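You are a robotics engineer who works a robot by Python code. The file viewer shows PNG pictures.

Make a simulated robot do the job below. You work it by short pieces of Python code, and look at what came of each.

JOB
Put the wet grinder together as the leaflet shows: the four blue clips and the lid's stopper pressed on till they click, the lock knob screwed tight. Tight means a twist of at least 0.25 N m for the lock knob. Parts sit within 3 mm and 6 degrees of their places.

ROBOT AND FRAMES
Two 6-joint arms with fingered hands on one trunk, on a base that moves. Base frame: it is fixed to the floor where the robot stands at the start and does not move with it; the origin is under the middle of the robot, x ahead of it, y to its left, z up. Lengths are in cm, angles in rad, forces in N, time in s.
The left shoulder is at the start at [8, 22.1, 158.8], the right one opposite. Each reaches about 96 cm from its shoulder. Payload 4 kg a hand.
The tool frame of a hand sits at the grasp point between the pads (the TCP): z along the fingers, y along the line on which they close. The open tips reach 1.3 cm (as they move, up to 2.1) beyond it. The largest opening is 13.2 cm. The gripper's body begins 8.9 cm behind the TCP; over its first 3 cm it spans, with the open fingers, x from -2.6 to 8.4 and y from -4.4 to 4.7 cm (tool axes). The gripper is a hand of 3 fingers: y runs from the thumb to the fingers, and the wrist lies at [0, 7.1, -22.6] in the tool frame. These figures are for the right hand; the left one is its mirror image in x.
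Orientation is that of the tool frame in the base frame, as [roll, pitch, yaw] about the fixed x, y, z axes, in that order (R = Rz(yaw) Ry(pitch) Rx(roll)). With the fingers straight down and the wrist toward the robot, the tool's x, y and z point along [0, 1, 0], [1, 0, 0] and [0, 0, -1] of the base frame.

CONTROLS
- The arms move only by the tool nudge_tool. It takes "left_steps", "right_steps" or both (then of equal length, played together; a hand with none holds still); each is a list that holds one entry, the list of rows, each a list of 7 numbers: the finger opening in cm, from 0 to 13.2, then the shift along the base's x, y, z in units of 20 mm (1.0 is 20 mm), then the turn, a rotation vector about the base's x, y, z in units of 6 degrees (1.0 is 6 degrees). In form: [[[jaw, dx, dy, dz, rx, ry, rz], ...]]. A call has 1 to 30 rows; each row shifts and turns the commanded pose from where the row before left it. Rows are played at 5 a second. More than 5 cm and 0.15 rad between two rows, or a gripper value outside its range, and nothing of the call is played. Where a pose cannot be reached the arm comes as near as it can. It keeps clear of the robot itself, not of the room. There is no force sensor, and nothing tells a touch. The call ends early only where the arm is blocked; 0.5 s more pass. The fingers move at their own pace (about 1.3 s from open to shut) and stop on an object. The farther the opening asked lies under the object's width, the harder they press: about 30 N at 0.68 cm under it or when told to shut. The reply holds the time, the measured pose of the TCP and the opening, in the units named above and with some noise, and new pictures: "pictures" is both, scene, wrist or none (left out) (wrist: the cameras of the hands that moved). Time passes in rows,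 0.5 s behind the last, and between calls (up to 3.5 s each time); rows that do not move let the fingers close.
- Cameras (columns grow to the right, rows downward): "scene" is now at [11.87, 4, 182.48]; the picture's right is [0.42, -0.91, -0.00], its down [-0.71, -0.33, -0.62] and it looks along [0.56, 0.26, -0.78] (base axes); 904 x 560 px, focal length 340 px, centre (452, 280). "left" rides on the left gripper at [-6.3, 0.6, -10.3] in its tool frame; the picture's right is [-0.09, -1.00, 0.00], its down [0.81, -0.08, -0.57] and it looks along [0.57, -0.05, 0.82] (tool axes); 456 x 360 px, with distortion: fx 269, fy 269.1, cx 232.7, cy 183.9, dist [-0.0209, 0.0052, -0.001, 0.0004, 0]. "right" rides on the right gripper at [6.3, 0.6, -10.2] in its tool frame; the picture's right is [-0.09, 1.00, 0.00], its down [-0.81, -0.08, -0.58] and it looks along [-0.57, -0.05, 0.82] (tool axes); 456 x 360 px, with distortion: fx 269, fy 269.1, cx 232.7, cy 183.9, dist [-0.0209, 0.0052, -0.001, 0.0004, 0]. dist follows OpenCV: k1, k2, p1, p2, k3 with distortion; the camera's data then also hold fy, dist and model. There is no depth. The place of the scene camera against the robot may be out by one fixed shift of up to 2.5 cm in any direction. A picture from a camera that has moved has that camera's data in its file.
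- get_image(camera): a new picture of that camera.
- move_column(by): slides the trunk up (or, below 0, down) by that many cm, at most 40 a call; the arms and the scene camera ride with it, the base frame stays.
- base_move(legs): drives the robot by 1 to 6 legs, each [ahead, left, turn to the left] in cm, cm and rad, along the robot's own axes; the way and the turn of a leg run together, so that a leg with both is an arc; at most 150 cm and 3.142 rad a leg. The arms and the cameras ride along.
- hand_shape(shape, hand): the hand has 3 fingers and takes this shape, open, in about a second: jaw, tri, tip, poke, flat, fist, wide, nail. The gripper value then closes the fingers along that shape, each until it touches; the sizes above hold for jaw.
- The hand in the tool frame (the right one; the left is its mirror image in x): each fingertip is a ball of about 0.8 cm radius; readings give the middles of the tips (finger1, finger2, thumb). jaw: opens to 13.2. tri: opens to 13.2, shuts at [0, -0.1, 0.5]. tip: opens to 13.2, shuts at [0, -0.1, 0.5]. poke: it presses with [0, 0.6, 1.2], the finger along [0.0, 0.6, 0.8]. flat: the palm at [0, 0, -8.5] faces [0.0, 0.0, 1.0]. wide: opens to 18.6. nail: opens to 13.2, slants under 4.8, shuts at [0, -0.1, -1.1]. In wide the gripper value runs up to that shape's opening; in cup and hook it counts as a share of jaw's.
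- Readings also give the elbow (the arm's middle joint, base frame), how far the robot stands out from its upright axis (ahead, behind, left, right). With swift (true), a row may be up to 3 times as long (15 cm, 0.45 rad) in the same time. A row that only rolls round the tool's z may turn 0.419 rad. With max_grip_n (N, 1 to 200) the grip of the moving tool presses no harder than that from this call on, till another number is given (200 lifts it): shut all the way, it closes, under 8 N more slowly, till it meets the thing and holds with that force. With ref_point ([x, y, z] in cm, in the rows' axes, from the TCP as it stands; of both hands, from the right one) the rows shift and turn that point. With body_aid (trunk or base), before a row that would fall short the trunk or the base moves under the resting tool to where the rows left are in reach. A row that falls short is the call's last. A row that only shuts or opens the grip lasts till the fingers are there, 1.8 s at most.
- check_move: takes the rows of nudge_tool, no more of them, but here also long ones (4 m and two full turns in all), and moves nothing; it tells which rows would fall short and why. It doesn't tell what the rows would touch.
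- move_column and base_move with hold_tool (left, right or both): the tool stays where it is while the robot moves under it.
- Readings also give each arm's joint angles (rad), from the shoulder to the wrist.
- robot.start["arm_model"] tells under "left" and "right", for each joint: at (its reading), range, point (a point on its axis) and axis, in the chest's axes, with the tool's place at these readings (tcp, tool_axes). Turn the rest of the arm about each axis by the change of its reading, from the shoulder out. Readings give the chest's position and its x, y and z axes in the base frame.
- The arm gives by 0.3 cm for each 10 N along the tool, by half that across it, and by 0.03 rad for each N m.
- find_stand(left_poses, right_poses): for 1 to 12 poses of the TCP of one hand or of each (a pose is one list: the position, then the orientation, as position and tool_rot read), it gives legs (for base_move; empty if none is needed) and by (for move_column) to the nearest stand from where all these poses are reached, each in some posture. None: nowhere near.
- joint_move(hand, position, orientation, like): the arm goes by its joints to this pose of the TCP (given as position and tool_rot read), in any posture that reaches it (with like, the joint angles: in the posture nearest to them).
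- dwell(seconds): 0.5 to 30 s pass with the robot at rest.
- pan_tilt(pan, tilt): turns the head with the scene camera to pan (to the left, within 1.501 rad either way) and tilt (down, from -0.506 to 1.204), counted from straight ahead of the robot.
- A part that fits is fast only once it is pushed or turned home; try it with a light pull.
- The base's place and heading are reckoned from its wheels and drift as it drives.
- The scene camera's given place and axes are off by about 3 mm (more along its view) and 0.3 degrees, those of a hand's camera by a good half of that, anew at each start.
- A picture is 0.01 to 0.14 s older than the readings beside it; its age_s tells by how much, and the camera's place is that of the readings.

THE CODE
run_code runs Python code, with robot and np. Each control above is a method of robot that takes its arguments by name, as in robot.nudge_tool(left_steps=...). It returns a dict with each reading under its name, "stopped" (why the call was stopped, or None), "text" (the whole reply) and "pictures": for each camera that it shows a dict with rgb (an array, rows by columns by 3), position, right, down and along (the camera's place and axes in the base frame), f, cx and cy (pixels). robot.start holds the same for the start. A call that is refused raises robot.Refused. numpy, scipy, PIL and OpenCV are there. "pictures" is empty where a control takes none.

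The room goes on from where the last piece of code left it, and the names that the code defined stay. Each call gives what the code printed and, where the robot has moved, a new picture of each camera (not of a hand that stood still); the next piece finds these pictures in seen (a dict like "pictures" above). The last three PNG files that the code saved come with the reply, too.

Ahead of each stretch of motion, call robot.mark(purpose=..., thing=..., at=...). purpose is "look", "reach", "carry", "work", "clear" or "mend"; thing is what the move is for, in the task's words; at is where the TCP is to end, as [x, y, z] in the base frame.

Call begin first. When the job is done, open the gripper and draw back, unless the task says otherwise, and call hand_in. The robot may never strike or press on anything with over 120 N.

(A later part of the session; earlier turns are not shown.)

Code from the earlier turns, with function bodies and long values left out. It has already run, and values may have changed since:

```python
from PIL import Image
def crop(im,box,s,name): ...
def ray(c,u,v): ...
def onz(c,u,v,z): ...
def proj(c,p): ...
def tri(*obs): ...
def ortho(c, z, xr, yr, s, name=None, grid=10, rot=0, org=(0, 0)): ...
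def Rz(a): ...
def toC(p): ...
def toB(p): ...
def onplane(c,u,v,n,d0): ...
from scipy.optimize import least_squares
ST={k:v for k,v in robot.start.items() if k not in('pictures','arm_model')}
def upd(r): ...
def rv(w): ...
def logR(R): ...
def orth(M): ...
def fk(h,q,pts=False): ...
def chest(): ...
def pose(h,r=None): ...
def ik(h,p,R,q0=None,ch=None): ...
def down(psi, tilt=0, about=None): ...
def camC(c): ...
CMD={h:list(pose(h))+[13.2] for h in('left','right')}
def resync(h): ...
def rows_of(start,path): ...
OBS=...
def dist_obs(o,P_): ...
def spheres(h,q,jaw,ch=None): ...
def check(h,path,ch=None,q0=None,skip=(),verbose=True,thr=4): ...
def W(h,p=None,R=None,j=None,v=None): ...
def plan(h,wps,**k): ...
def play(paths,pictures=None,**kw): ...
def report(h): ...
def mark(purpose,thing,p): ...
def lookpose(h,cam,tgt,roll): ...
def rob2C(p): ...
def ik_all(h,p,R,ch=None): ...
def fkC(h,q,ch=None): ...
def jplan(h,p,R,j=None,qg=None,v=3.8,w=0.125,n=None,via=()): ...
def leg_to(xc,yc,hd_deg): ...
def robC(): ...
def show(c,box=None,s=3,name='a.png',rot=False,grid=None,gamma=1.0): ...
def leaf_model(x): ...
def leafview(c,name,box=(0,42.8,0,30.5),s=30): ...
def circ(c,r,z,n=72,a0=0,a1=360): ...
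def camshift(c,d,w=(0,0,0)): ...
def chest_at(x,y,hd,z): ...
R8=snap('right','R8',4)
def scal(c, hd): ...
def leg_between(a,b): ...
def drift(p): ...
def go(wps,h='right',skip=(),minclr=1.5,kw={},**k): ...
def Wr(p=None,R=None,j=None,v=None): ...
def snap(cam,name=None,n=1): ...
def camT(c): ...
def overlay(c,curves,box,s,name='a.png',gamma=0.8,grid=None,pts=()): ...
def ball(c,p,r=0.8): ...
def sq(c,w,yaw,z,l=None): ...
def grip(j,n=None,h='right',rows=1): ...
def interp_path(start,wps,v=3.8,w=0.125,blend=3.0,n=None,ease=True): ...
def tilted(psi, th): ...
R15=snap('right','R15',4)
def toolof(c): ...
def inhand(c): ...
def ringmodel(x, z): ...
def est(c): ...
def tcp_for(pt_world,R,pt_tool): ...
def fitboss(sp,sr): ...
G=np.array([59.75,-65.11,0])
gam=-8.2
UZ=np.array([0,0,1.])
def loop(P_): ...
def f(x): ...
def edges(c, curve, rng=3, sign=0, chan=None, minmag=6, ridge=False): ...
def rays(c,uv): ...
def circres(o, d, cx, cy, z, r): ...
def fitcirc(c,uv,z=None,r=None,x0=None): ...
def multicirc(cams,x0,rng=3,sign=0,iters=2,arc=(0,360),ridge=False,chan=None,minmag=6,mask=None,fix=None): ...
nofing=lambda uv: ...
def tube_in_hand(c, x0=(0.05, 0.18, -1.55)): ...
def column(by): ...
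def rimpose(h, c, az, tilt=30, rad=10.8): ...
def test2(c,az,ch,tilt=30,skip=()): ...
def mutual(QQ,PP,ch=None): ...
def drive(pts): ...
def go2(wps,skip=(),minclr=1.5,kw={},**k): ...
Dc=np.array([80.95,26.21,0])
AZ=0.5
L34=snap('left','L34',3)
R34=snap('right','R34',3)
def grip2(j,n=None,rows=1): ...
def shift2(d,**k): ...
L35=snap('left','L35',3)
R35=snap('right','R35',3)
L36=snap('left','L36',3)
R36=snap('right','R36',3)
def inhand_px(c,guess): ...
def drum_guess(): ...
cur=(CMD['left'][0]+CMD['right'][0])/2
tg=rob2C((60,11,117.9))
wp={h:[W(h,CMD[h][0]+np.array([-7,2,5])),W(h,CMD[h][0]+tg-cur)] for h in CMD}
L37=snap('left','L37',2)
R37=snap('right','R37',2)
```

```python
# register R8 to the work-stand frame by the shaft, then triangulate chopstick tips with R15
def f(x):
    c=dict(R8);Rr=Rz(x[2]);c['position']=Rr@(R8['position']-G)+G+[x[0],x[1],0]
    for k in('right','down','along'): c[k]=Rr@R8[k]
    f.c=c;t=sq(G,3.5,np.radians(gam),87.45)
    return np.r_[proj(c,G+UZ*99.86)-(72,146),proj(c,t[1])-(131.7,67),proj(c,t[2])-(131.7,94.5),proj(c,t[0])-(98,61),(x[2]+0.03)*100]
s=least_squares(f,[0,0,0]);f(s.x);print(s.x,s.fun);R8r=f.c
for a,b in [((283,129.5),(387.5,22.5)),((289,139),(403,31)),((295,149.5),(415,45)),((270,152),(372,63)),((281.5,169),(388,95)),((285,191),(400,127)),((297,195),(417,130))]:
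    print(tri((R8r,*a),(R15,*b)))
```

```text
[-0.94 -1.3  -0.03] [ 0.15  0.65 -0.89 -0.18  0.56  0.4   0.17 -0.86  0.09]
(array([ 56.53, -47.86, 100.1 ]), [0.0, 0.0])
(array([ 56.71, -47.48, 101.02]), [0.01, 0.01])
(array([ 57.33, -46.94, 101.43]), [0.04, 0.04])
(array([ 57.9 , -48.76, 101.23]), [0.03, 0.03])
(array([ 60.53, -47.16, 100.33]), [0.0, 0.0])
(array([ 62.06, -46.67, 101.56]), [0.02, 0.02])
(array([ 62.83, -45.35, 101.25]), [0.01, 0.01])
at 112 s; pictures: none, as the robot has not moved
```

```python
r=drive([(1.8,6,-2),(1.5,-12,-17),(1.8,-25,-35)])
for h in CMD: print(h,ST[h+'_gripper_width'],ST[h+'_fingertips'])
L38=snap('left','L38',3);R38=snap('right','R38',4);S38=snap('scene','S38',3)
print(inhand_px(L38,drum_guess()),inhand_px(R38,drum_guess()))
show(R38,None,2.6,'a.png',grid=20)
```

```text
drive None [  2.2  -24.87 -34.  ]
left at [ 63.46 -39.48 117.6 ] err [-0.63  0.99 -0.3 ] rot [0.37 0.33 0.17] jaw 0.0 t 116.6
right at [ 51.42 -57.45 117.5 ] err [-0.66  0.69 -0.4 ] rot [ 0.02  0.49 -0.08] jaw 0.08 t 116.6
left 0.0 [[-1.18, 0.65, 0.47], [1.16, 0.53, 0.53], [-0.02, -0.64, 0.29]]
right 0.08 [[1.28, 0.86, 0.49], [-1.24, 0.76, 0.53], [0.06, -0.58, 0.22]]
circle [ 57.91 -48.81 110.3    1.04] n [90] med 0.09
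circle [ 57.92 -48.77 110.32   1.05] n [80] med 0.08
[375.8 177.8] [ 92.7 180.3]
at 117 s; pictures: scene, right, left, a.png
```

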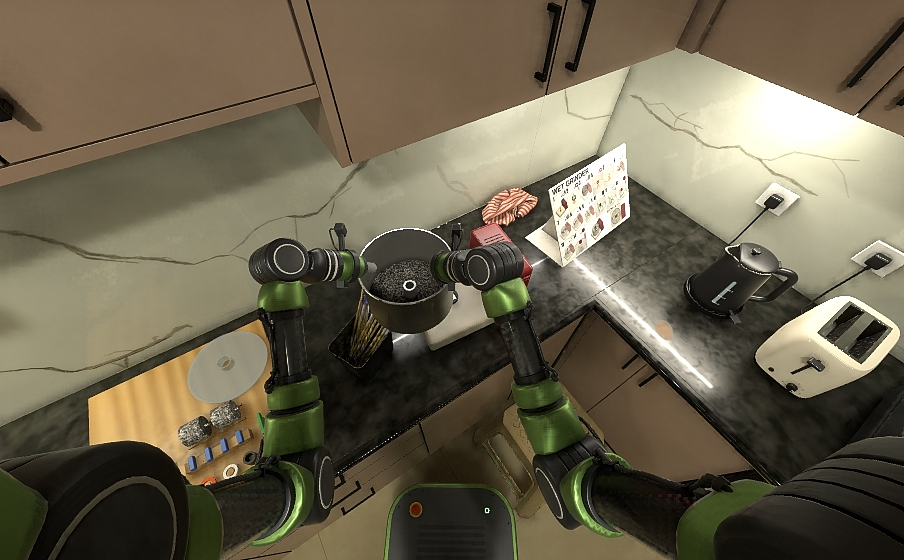

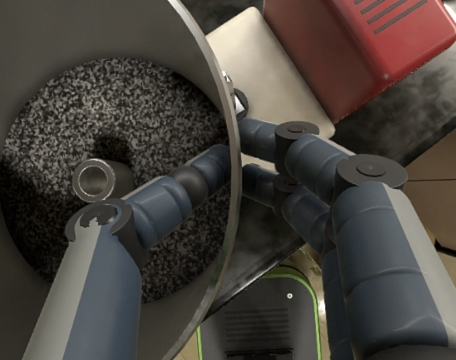

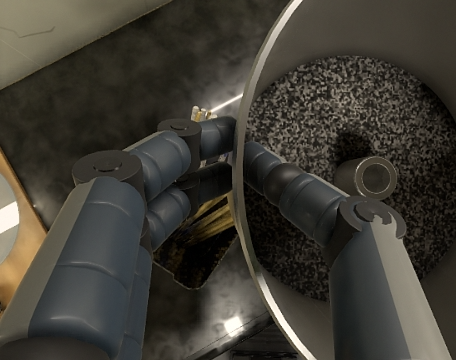

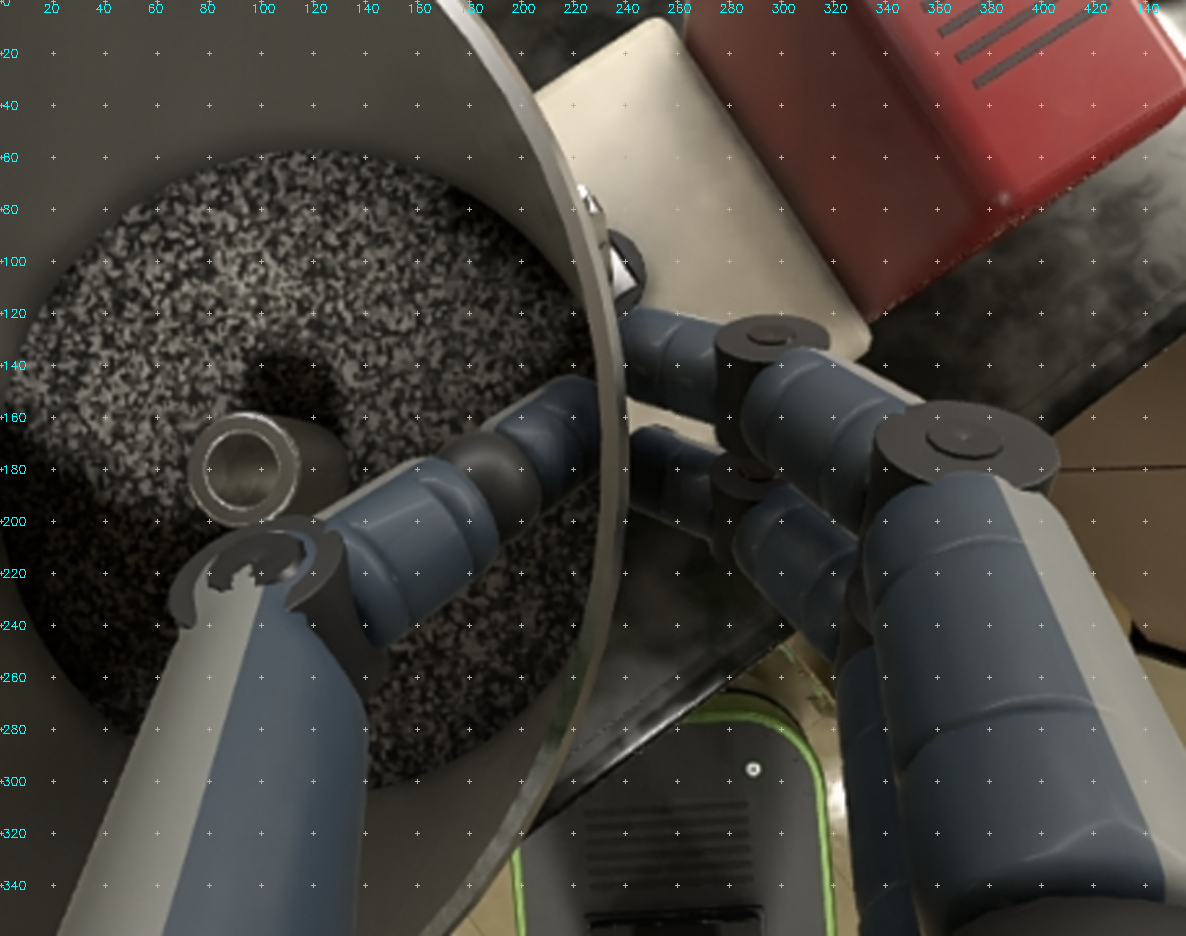

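```python
for h in CMD: resync(h)
print(onz(R38,223.5,73.3,99.86))
o1=show(R38,(210,60,260,130),12,None,grid=5,gamma=0.8);o2=show(S38,(440,280,470,315),24,None,grid=5,gamma=0.8)
Image.fromarray(np.hstack([o1,o2])).save('a.png')
```

```text
[ 61.84 -63.27  99.86]
at 117 s; pictures: a.png
```

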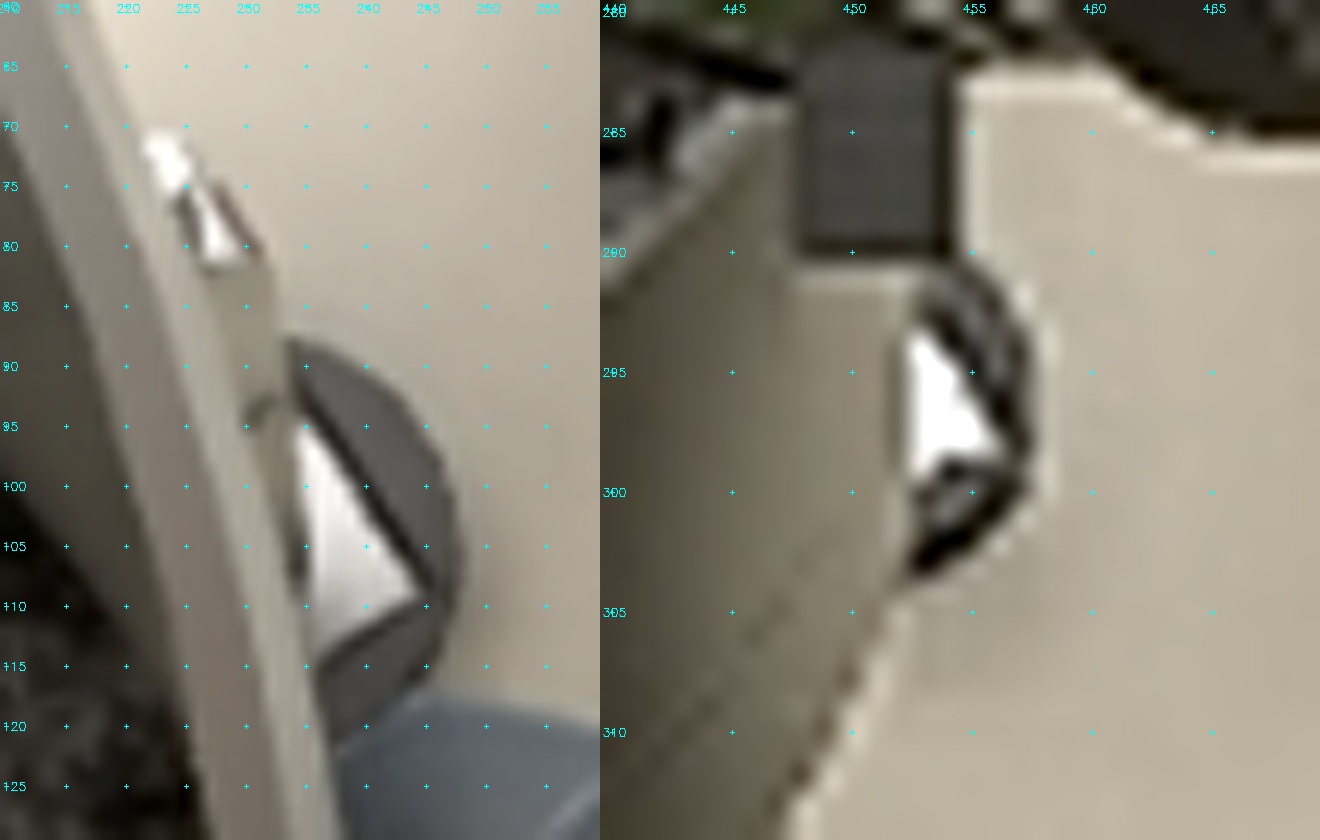

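```python
a=onz(R38,244.6,109.2,87.55);b=onz(R38,234.8,95.3,87.55);print(a,np.degrees(np.arctan2(*(b-a)[1::-1])))
print('plate edge',np.degrees(np.arctan2(*(onz(R38,322,113,86)-onz(R38,268,27,86))[1::-1]))-180, np.degrees(np.arctan2(*(onz(R38,208,35,86)-onz(R38,246,9,86))[1::-1]))-90)
g2=-7.0
G2=a-Rz(np.radians(g2))@[-1.63,-1.63,0];print(G2)
G2=np.array([G2[0],G2[1],0])
overlay(R38,[circ(G2,2.85,87.71),sq(G2,3.26,np.radians(g2),87.55),circ(G2,0.35,99.86),sq(G2,1.61,np.radians(g2),97.5,1.0)],(205,55,265,135),12,'a.png')
for z in (99,100,101): print(z,(np.array([onz(R38,u,v,z) for u,v in [(388,76),(340,5),(452,32)]])-G2)@Rz(np.radians(g2)))
```

```text
[ 59.97 -64.7   87.55] -3.9298715147449057
plate edge -7.448534987596588 -5.232106625429779
[ 61.79 -63.29  87.55]
99 [[ -9.85 -15.48  99.  ]
 [ -0.13 -15.32  99.  ]
 [ -9.45 -24.03  99.  ]]
100 [[ -9.91 -14.83 100.  ]
 [ -0.52 -14.67 100.  ]
 [ -9.53 -23.1  100.  ]]
101 [[ -9.98 -14.18 101.  ]
 [ -0.9  -14.03 101.  ]
 [ -9.61 -22.17 101.  ]]
at 117 s; pictures: a.png
```

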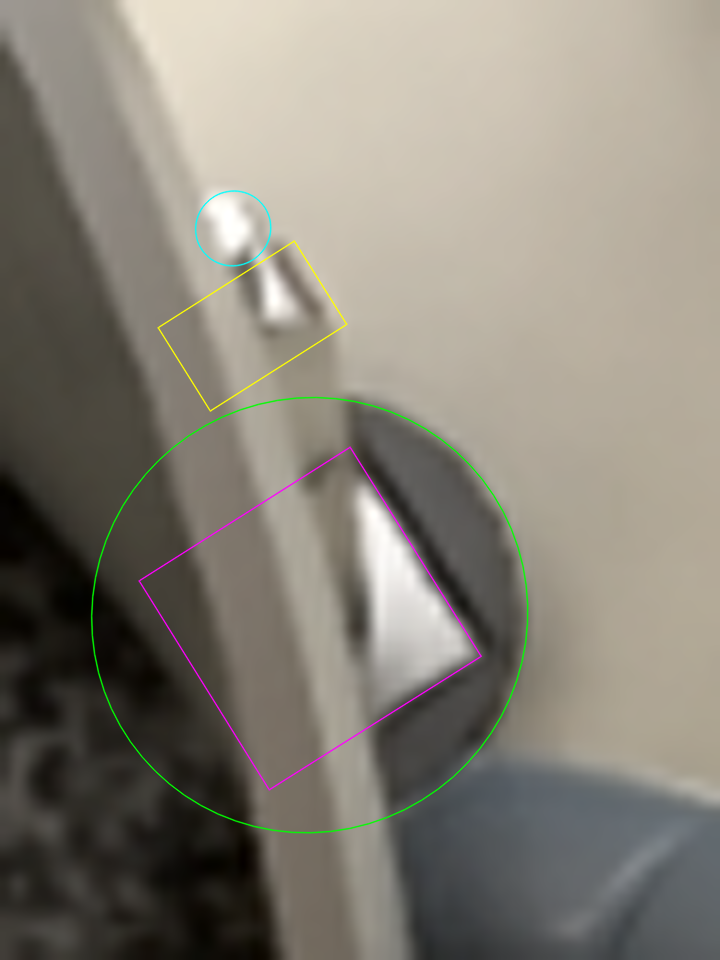

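```python
G=np.array([61.82,-63.27,0]);gam=-6.0
OBS.update({'cup':('box',(55,-47.3,82),(74.5,-24,102.5)),'motor':('box',(50,-88,80),(74,-75.2,101)),'shaft':('cyl',G[:2],1,82,99.9),'gbase':('box',(49,-76,80),(75,-50,86.8)),
 'cabR':('box',(63,-170,142.2),(96,-43,250)),'cabL':('box',(62,-44,153),(96,120,250))})
def drum_now(cl,cr):
    g=drum_guess();return multicirc([cl,cr],np.r_[g,1.045],rng=6,iters=3,sign=1,fix={3:1.045})[:3]
dn=drum_now(L38,R38)
def rigid(c0,c1,ang,v=None):
    Rr=Rz(np.radians(ang));return {h:W(h,Rr@(CMD[h][0]-c0)+c1,Rr@CMD[h][1],None,v) for h in CMD}
w1=rigid(dn,np.array([60.6,-59.2,dn[2]]),-6);w2=rigid(dn,G+UZ*107.0,-8.5)
r=go2({h:[w1[h],w2[h]] for h in CMD},v=2.0,blend=3,minclr=1.0)
L39=snap('left','L39',3);R39=snap('right','R39',3);S39=snap('scene','S39',3)
print(inhand_px(L39,drum_guess()),inhand_px(R39,drum_guess()));dn=drum_now(L39,R39)
```

```text
circle [ 57.91 -48.78 110.34   1.04] n [90, 80] med 0.09
left rows 12 ikerr 0.00@1 margins [1.69 1.25 0.56 2.07 0.39 1.6 ] maxdq 0.07 qend [-0.02  0.41  1.48  0.78 -1.42  1.28] {'cabR': (1.5, 'wrist', 8)}
right rows 12 ikerr 0.00@2 margins [1.48 1.31 0.63 2.34 0.7  1.21] maxdq 0.04 qend [-0.17  0.29  1.65  0.52 -1.2   1.66] {}
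mutual (np.float64(10.7), 'fing', 'fing', 2)
left at [ 68.76 -55.2  114.22] err [ 0.07 -0.3  -0.04] rot [ 0.04  0.12 -0.01] jaw 0.0 t 119.5
right at [ 54.   -71.15 114.29] err [-0.12 -0.26  0.13] rot [-0.22 -0.03 -0.31] jaw 0.07 t 119.5
circle [ 62.96 -61.72 110.38   1.04] n [72] med 0.37
circle [ 61.45 -63.75 107.51   1.04] n [90] med 0.09
[371.4 178.2] [ 92.  180.3]
circle [ 61.66 -63.56 107.03   1.05] n [78, 90] med 0.19
at 120 s; pictures: scene, right, left
```

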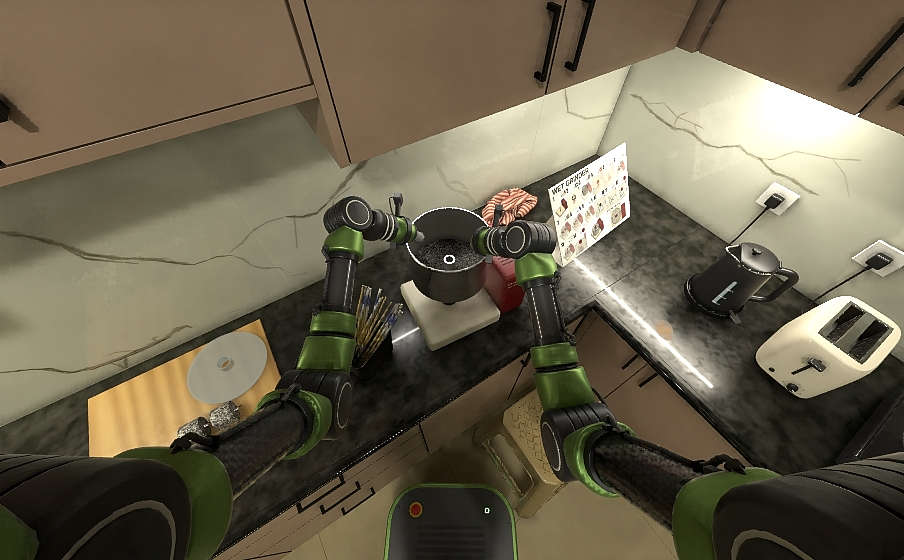

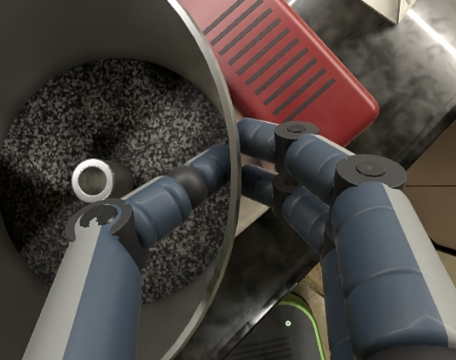

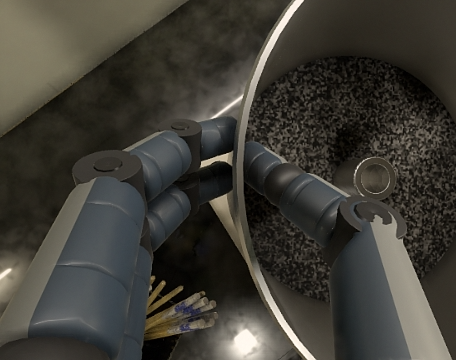

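```python
m=tri((R38,374,33),(R39,276.5,112.5));print('vent end',m,(m[0]-G)@Rz(np.radians(gam)))
d=G+UZ*dn[2]-dn;print(d)
wp={h:[W(h,CMD[h][0]+d-UZ*0.4,None,None,0.4),W(h,CMD[h][0]+d-UZ*3.0)] for h in CMD}
r=go2(wp,v=0.6,blend=1.5,skip=('shaft',),minclr=1.0)
L40=snap('left','L40',3);R40=snap('right','R40',3)
dn=drum_now(L40,R40);print(proj(L40,dn),proj(R40,dn))
o1=show(L40,(345,148,405,208),12,None,gamma=0.6);o2=show(R40,(62,150,122,210),12,None,gamma=0.6)
Image.fromarray(np.hstack([o1,o2])).save('a.png')
```

```text
vent end (array([ 55.11, -77.97, 100.88]), [0.49, 0.49]) [ -5.14 -15.32 100.88]
[0.16 0.29 0.  ]
left rows 7 ikerr 0.00@0 margins [1.85 1.54 1.08 2.07 0.58 1.73] maxdq 0.01 qend [-0.01  0.39  1.42  0.79 -1.37  1.22] {'cabR': (2.4, 'wrist', 0)}
right rows 7 ikerr 0.00@3 margins [1.69 1.42 0.91 2.33 0.8  1.34] maxdq 0.01 qend [-0.18  0.27  1.59  0.53 -1.13  1.62] {}
mutual (np.float64(10.8), 'fing', 'fing', 6)
left at [ 69.03 -54.89 111.17] err [ 0.18 -0.28 -0.09] rot [ 0.04  0.12 -0.01] jaw 0.0 t 121.3
right at [ 54.21 -70.82 111.23] err [-0.08 -0.22  0.07] rot [-0.22 -0.03 -0.31] jaw 0.07 t 121.3
circle [ 61.94 -63.29 103.92   1.05] n [88, 90] med 0.31
[376.07 178.35] [ 92.52 180.56]
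at 121 s; pictures: scene, right, left, a.png
```

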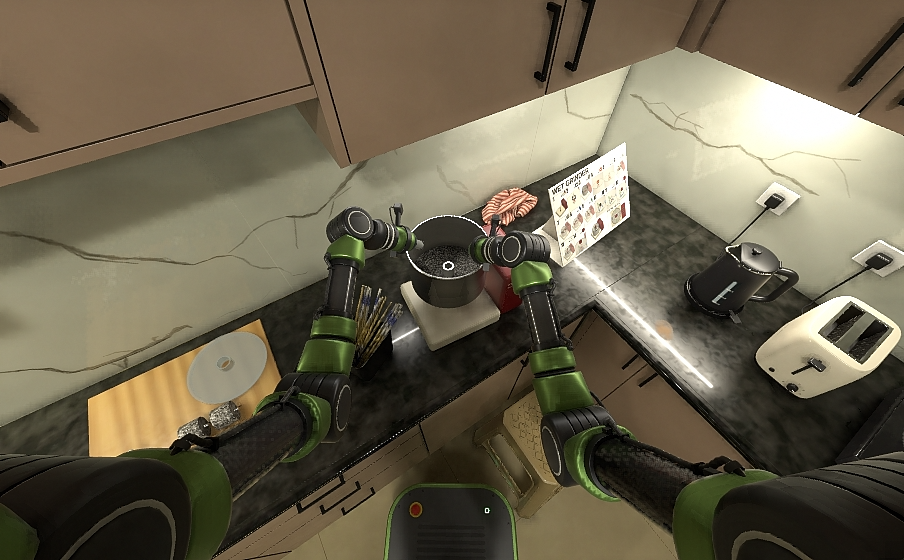

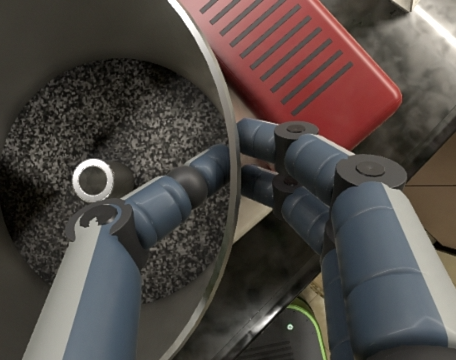

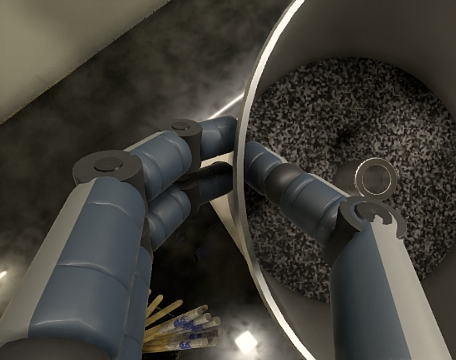

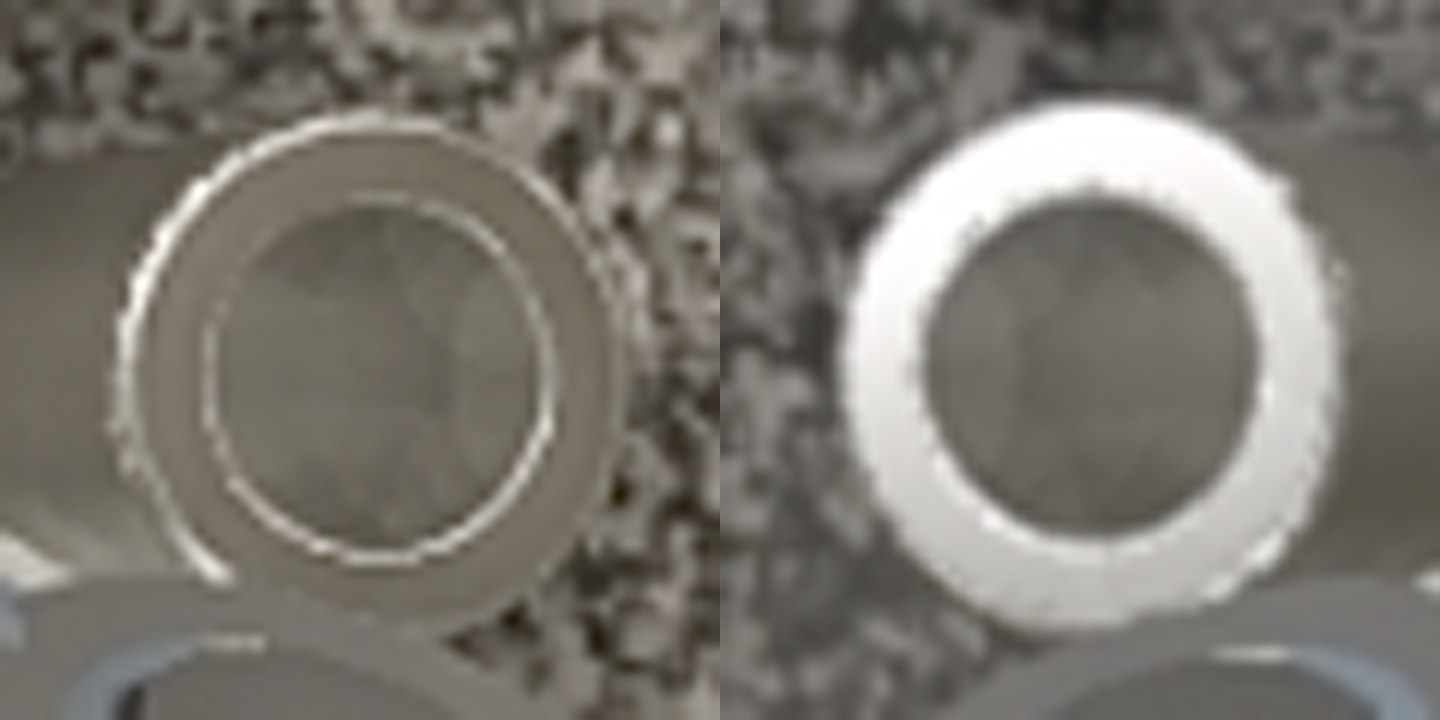

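```python
r=shift2(-UZ*3.1,v=0.6,blend=1.5,skip=('shaft',),minclr=1.0)
L41=snap('left','L41',3);R41=snap('right','R41',3)
dn=drum_now(L41,R41);print(proj(L41,dn),proj(R41,dn))
o1=overlay(L41,[circ(dn,1.045,dn[2]),circ(dn,0.33,99.86)],(345,148,405,208),12,None,gamma=0.6,grid=5);o2=overlay(R41,[circ(dn,1.045,dn[2]),circ(dn,0.33,99.86)],(62,150,122,210),12,None,gamma=0.6,grid=5)
Image.fromarray(np.hstack([o1,o2])).save('a.png')
```

```text
left rows 7 ikerr 0.00@4 margins [1.86 1.54 1.15 2.06 0.64 1.79] maxdq 0.02 qend [-0.01  0.38  1.34  0.81 -1.31  1.15] {}
right rows 7 ikerr 0.00@0 margins [1.69 1.41 0.98 2.31 0.88 1.38] maxdq 0.01 qend [-0.18  0.26  1.52  0.56 -1.06  1.57] {}
mutual (np.float64(10.8), 'fing', 'fing', 6)
left at [ 68.99 -54.91 108.03] err [ 0.14 -0.3  -0.13] rot [-0.04 -0.04  0.02] jaw 0.0 t 123.0
right at [ 54.28 -70.72 108.19] err [-0.   -0.12  0.13] rot [-0.22 -0.03 -0.31] jaw 0.07 t 123.0
circle [ 61.96 -63.23 101.01   1.05] n [78, 90] med 0.18
[375.39 178.67] [ 92.27 179.97]
at 123 s; pictures: scene, right, left, a.png
```

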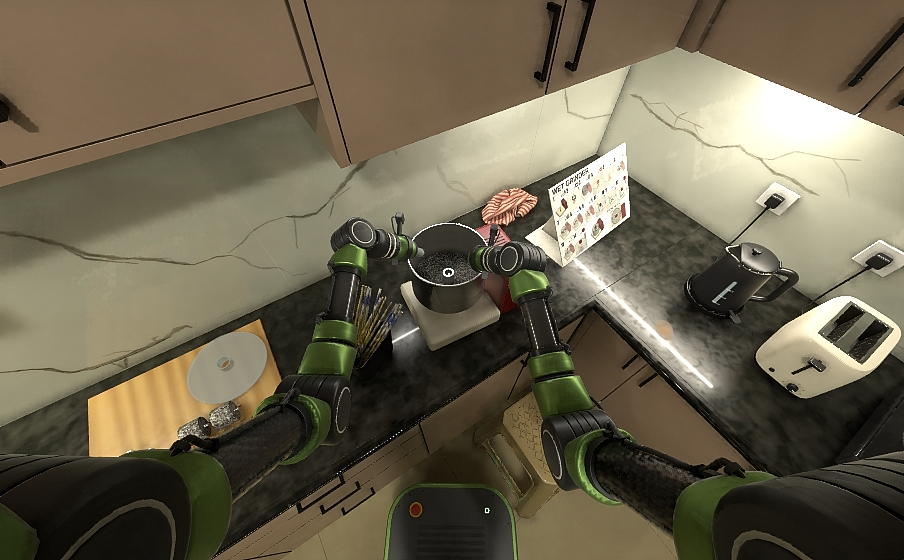

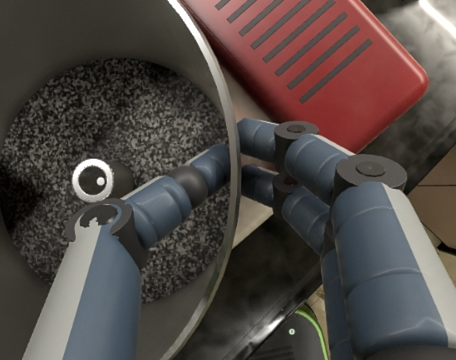

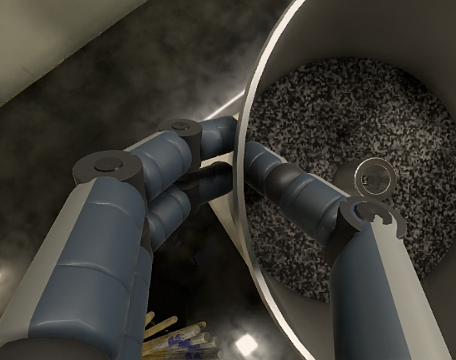

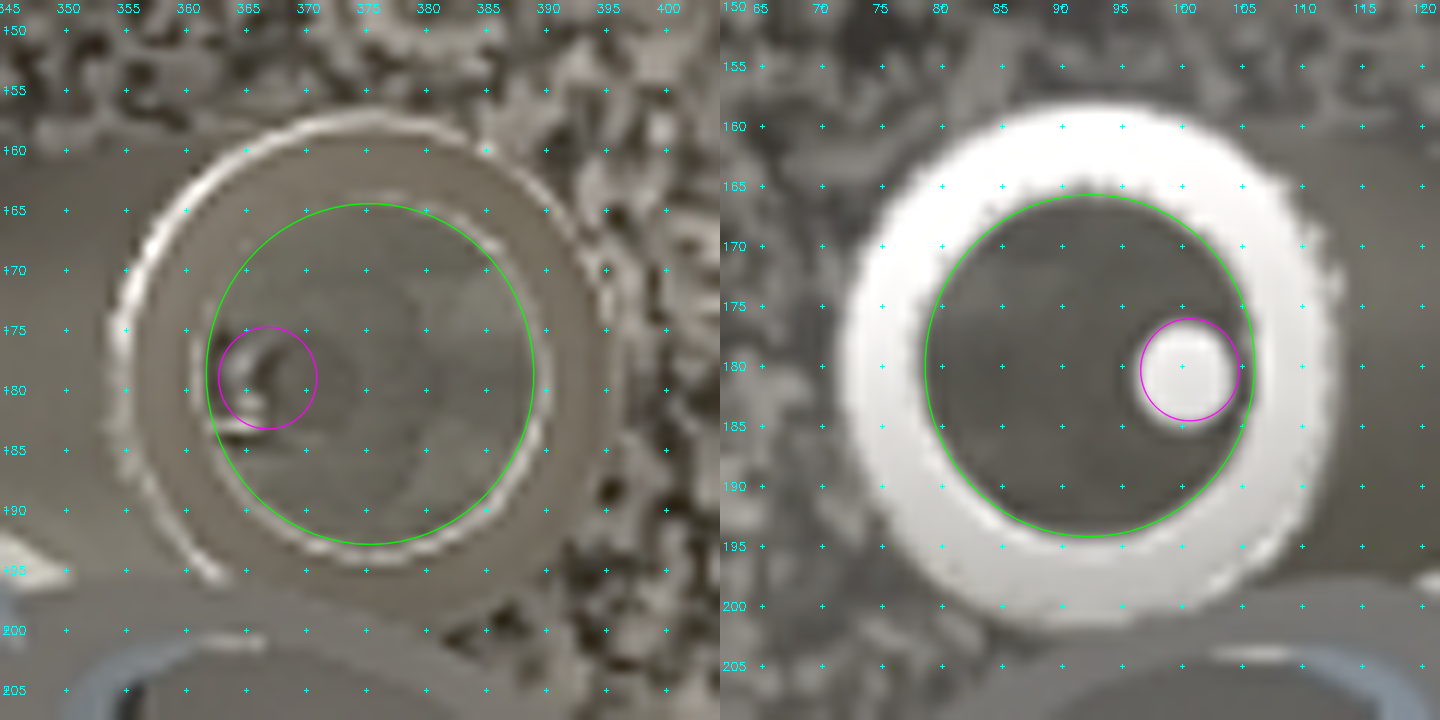

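```python
def errz(): return [round(float(pose(h)[0][2]-CMD[h][0][2]),2) for h in CMD]
r=shift2(-UZ*2.4,v=0.5,blend=1.5,skip=('shaft',),minclr=0.5)
print(errz())
if np.mean(errz())<0.2:
    r=shift2(-UZ*4.4,v=0.8,blend=1.5,skip=('shaft','motor'),minclr=0.5)
print(errz())
L42=snap('left','L42',3);R42=snap('right','R42',3)
dn=drum_now(L42,R42);print(proj(L42,dn),proj(R42,dn))
Image.fromarray(np.hstack([show(L42,None,1.7,None),show(R42,None,1.7,None)])).save('a.png')
```

```text
left rows 7 ikerr 0.00@0 margins [1.86 1.53 1.23 2.04 0.7  1.85] maxdq 0.01 qend [-0.01  0.38  1.27  0.82 -1.26  1.1 ] {}
right rows 7 ikerr 0.00@0 margins [1.69 1.41 1.05 2.28 0.95 1.43] maxdq 0.01 qend [-0.18  0.25  1.45  0.58 -1.    1.53] {}
mutual (np.float64(10.8), 'fing', 'fing', 6)
left at [ 68.95 -54.95 105.67] err [ 0.1  -0.34 -0.09] rot [0.04 0.04 0.08] jaw 0.0 t 124.7
right at [ 54.32 -70.93 105.68] err [ 0.03 -0.34  0.02] rot [-0.22 -0.03 -0.31] jaw 0.05 t 124.7
[-0.09, 0.02]
left rows 7 ikerr 0.00@0 margins [1.86 1.54 1.08 2.   0.75 1.91] maxdq 0.03 qend [-0.01  0.4   1.12  0.86 -1.17  0.99] {'cup': (2.0, 'fing', 6)}
right rows 7 ikerr 0.00@5 margins [1.69 1.41 1.12 2.23 1.01 1.48] maxdq 0.03 qend [-0.18  0.26  1.32  0.63 -0.89  1.44] {}
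mutual (np.float64(10.8), 'fing', 'fing', 6)
left at [ 68.82 -54.84 101.13] err [-0.02 -0.23 -0.23] rot [0.04 0.04 0.08] jaw 0.0 t 126.5
right at [ 54.14 -70.85 101.24] err [-0.14 -0.25 -0.02] rot [-0.22 -0.03 -0.31] jaw 0.05 t 126.5
[-0.23, -0.02]
circle [ 61.75 -63.19  94.12   1.06] n [53, 61] med 0.38
[376.39 178.04] [ 93.17 180.04]
at 127 s; pictures: scene, right, left, a.png
```

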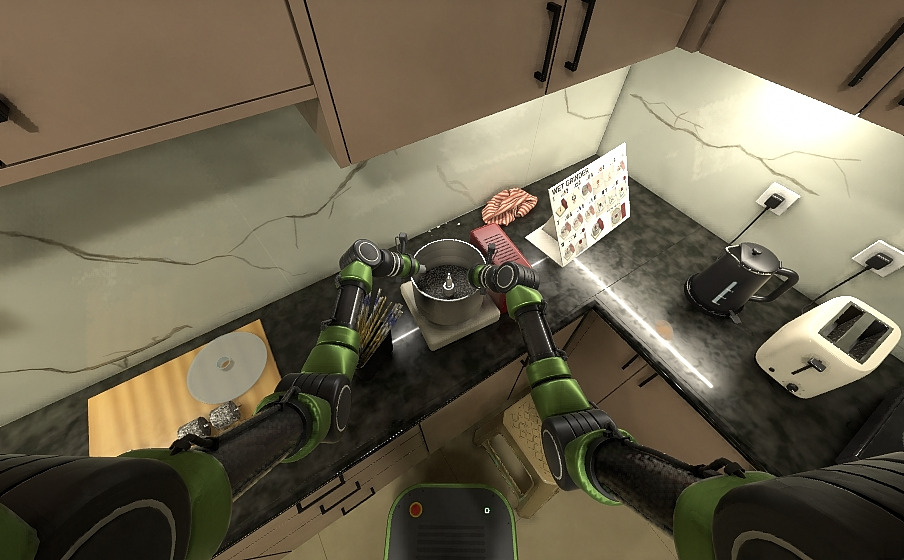

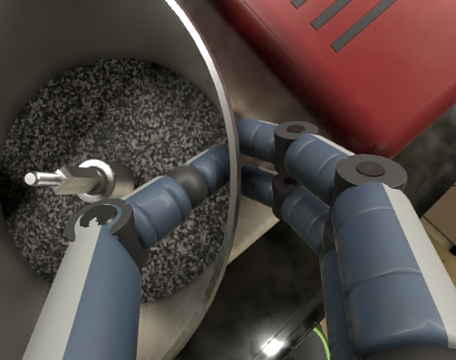

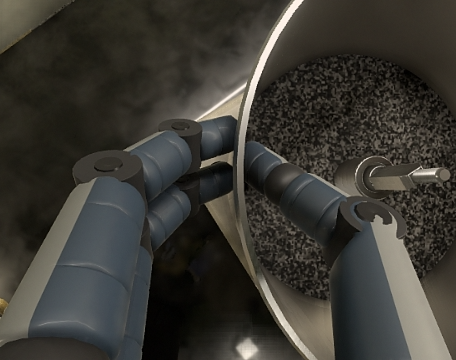

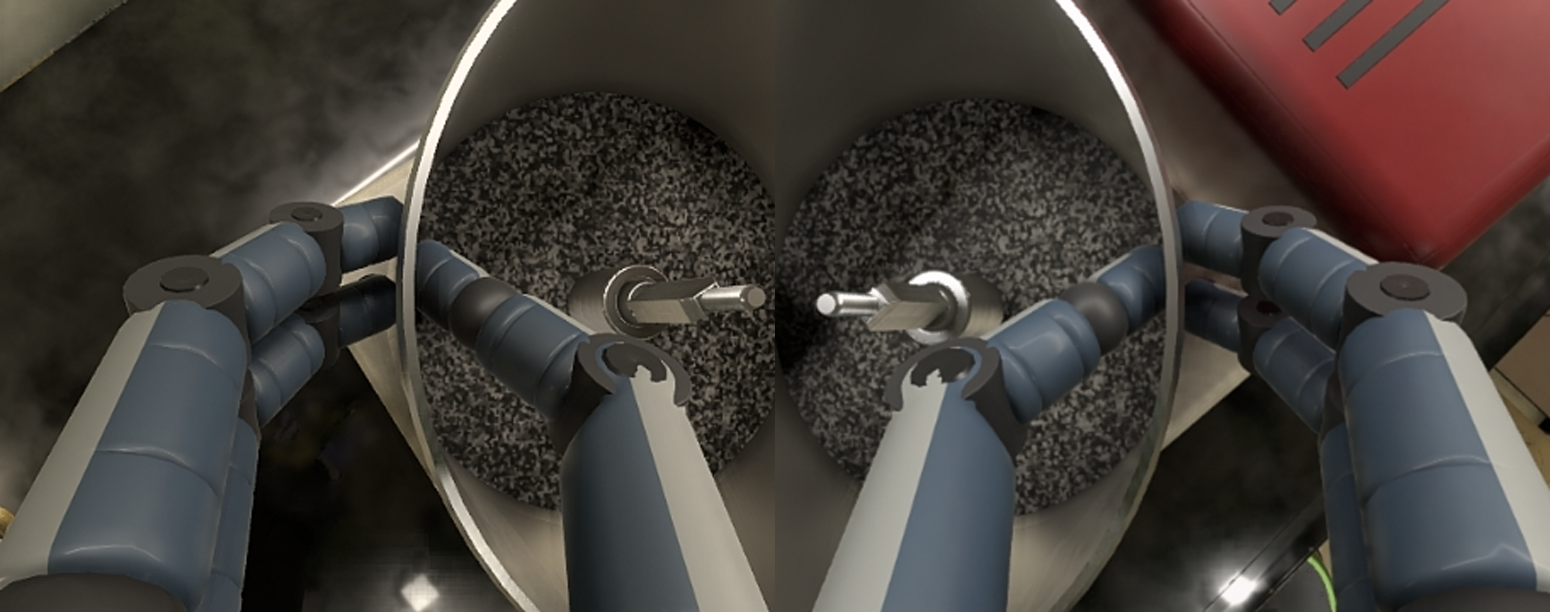

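```python
r=shift2(-UZ*1.1,v=0.35,blend=1.0,skip=('shaft','motor'),minclr=0.5)
print(errz())
L43=snap('left','L43',4);R43=snap('right','R43',4)
o1=show(L43,(335,145,456,215),11,None,gamma=0.6,grid=10);o2=show(R43,(15,145,136,215),11,None,gamma=0.6,grid=10)
Image.fromarray(o1).save('a.png');Image.fromarray(o2).save('b.png')
```

```text
left rows 4 ikerr 0.00@2 margins [1.86 1.55 1.04 1.99 0.84 2.01] maxdq 0.01 qend [-0.01  0.4   1.08  0.87 -1.15  0.96] {'cup': (1.4, 'fing', 3)}
right rows 4 ikerr 0.00@2 margins [1.69 1.41 1.25 2.21 1.12 1.57] maxdq 0.01 qend [-0.18  0.26  1.28  0.65 -0.87  1.41] {}
mutual (np.float64(10.8), 'fing', 'fing', 3)
left at [ 68.84 -54.7  100.78] err [-0.01 -0.09  0.52] rot [-0.31 -0.34 -0.04] jaw 0.0 t 127.7
right at [ 54.17 -70.87 100.68] err [-0.11 -0.27  0.52] rot [-0.35 -0.38 -0.44] jaw 0.06 t 127.7
[0.52, 0.52]
at 128 s; pictures: scene, right, left, a.png, b.png
```

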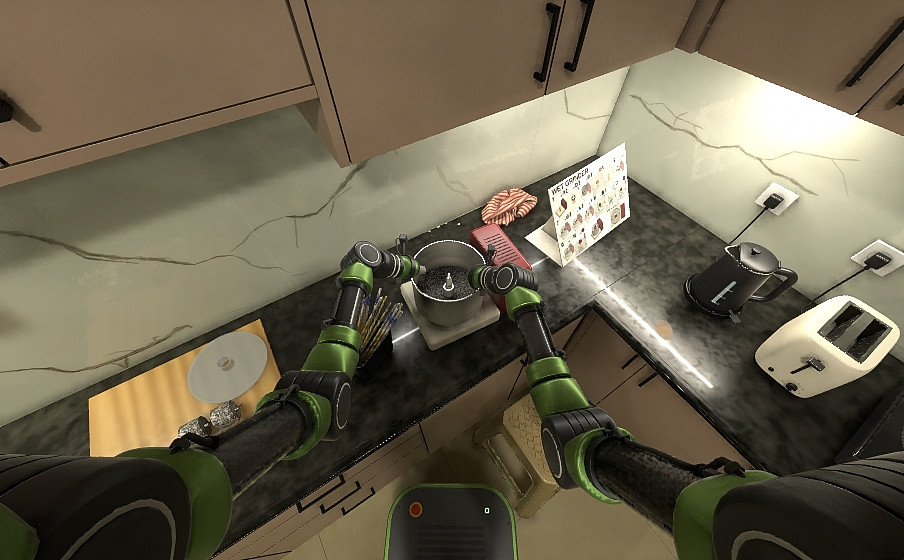

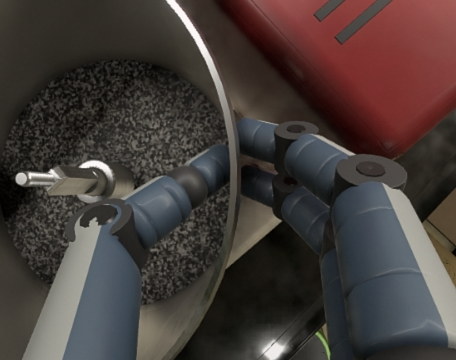

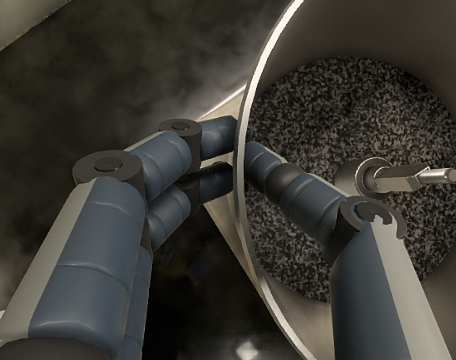

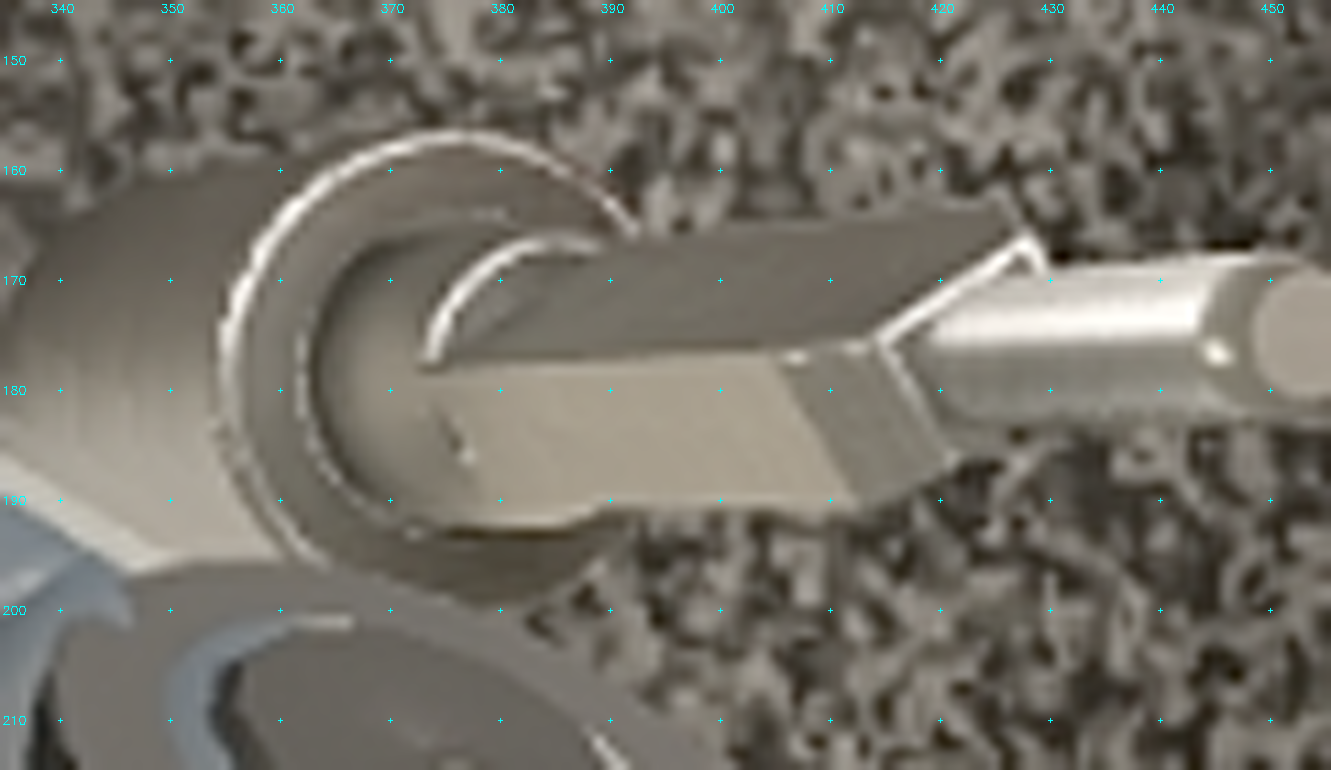

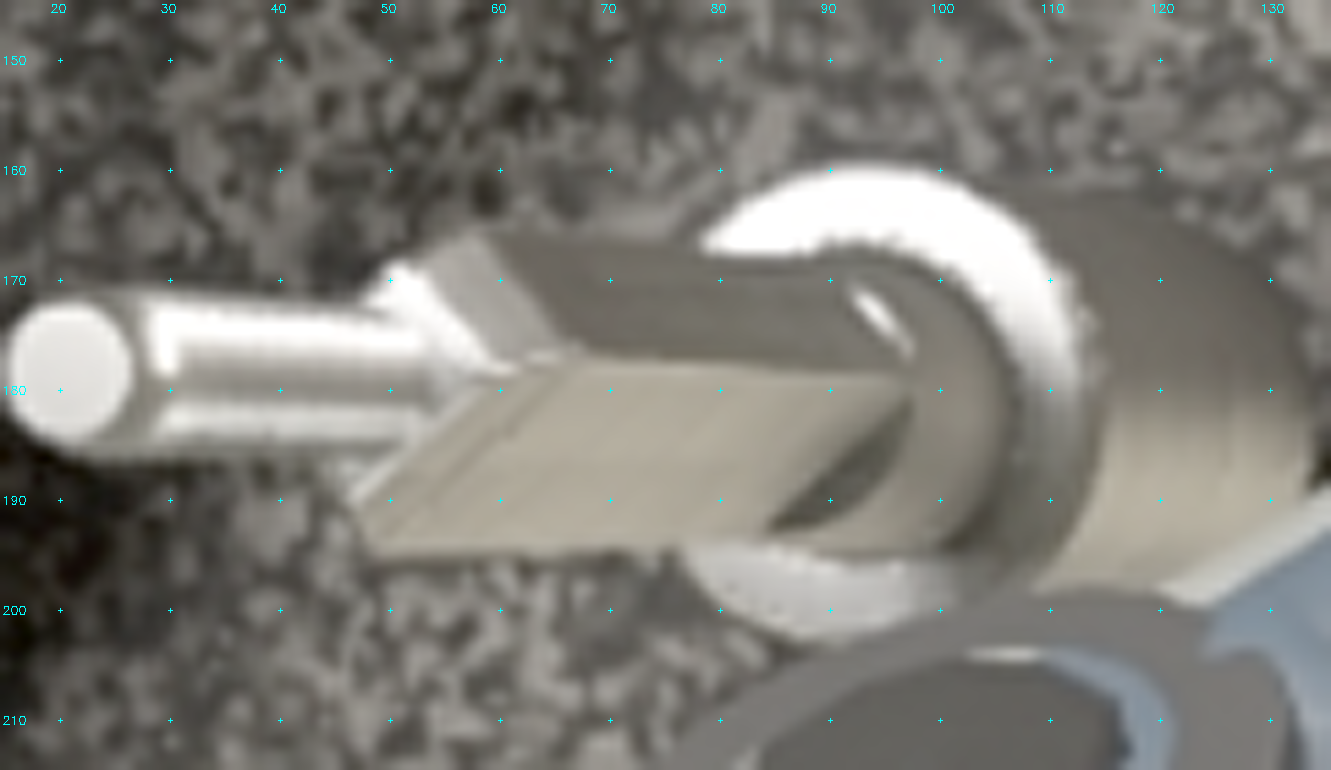

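```python
print('tip',tri((L43,453.7,174.7),(R43,20.7,178.3)))
print('tube',tri((L43,376,178.3),(R43,93.3,181)))
def f(x):
    t=sq(x[:2],x[3],x[2],x[5],x[4]);b=sq(x[:2],x[3],x[2],x[6],x[4])
    return np.r_[proj(R43,t[0])-(66.5,176.7),proj(R43,t[1])-(48,195),proj(R43,t[3])-(58.5,165.7),proj(R43,b[0])-(97.5,178.7),proj(L43,t[2])-(405,176.7),proj(L43,t[1])-(412.5,191),proj(L43,t[3])-(425.5,163),proj(L43,b[2])-(373,178)]
s=least_squares(f,[61.8,-63.2,-0.1,1.6,1.0,97.5,94.8]);print(s.x,np.degrees(s.x[2]),s.fun)
mark('clear','drum',CMD['right'][0]+UZ*7)
r=grip2(2.0)
r=shift2(UZ*6.5,v=2.5,blend=1.5,skip=('shaft','motor','cup'),minclr=0.5)
L44=snap('left','L44',4);R44=snap('right','R44',4);S44=snap('scene','S44',3)
```

```text
tip (array([ 61.7 , -63.26, 100.04]), [0.05, 0.05])
tube (array([ 61.78, -63.24,  93.49]), [0.04, 0.04])
[ 61.71 -63.24  -0.14   1.52   0.95  97.75  94.56] -8.148645830255097 [ 0.79  0.45 -0.01 -1.33 -0.94 -1.13 -0.    0.3  -0.46  0.21 -0.08  0.07  0.35  0.92  0.05  0.67]
left 1.89 [[-1.19, 1.82, 0.53], [1.21, 1.79, 0.56], [-0.01, -1.92, 0.41]]
right 2.12 [[1.25, 1.83, 0.55], [-1.16, 1.9, 0.5], [0.06, -1.9, 0.4]]
left rows 4 ikerr 0.00@0 margins [1.86 1.54 1.06 2.   0.73 1.88] maxdq 0.08 qend [-0.01  0.39  1.28  0.81 -1.28  1.12] {}
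right rows 4 ikerr 0.00@0 margins [1.69 1.41 1.1  2.23 0.99 1.45] maxdq 0.08 qend [-0.18  0.26  1.47  0.57 -1.02  1.55] {}
mutual (np.float64(9.8), 'fing', 'fing', 3)
left at [ 68.63 -55.16 107.09] err [-0.22 -0.55  0.33] rot [-0.49 -0.17  0.02] jaw 1.89 t 130.9
right at [ 54.43 -70.6  107.21] err [ 0.15 -0.01  0.55] rot [-0.29 -0.52 -0.05] jaw 2.12 t 130.9
at 131 s; pictures: scene, right, left
```

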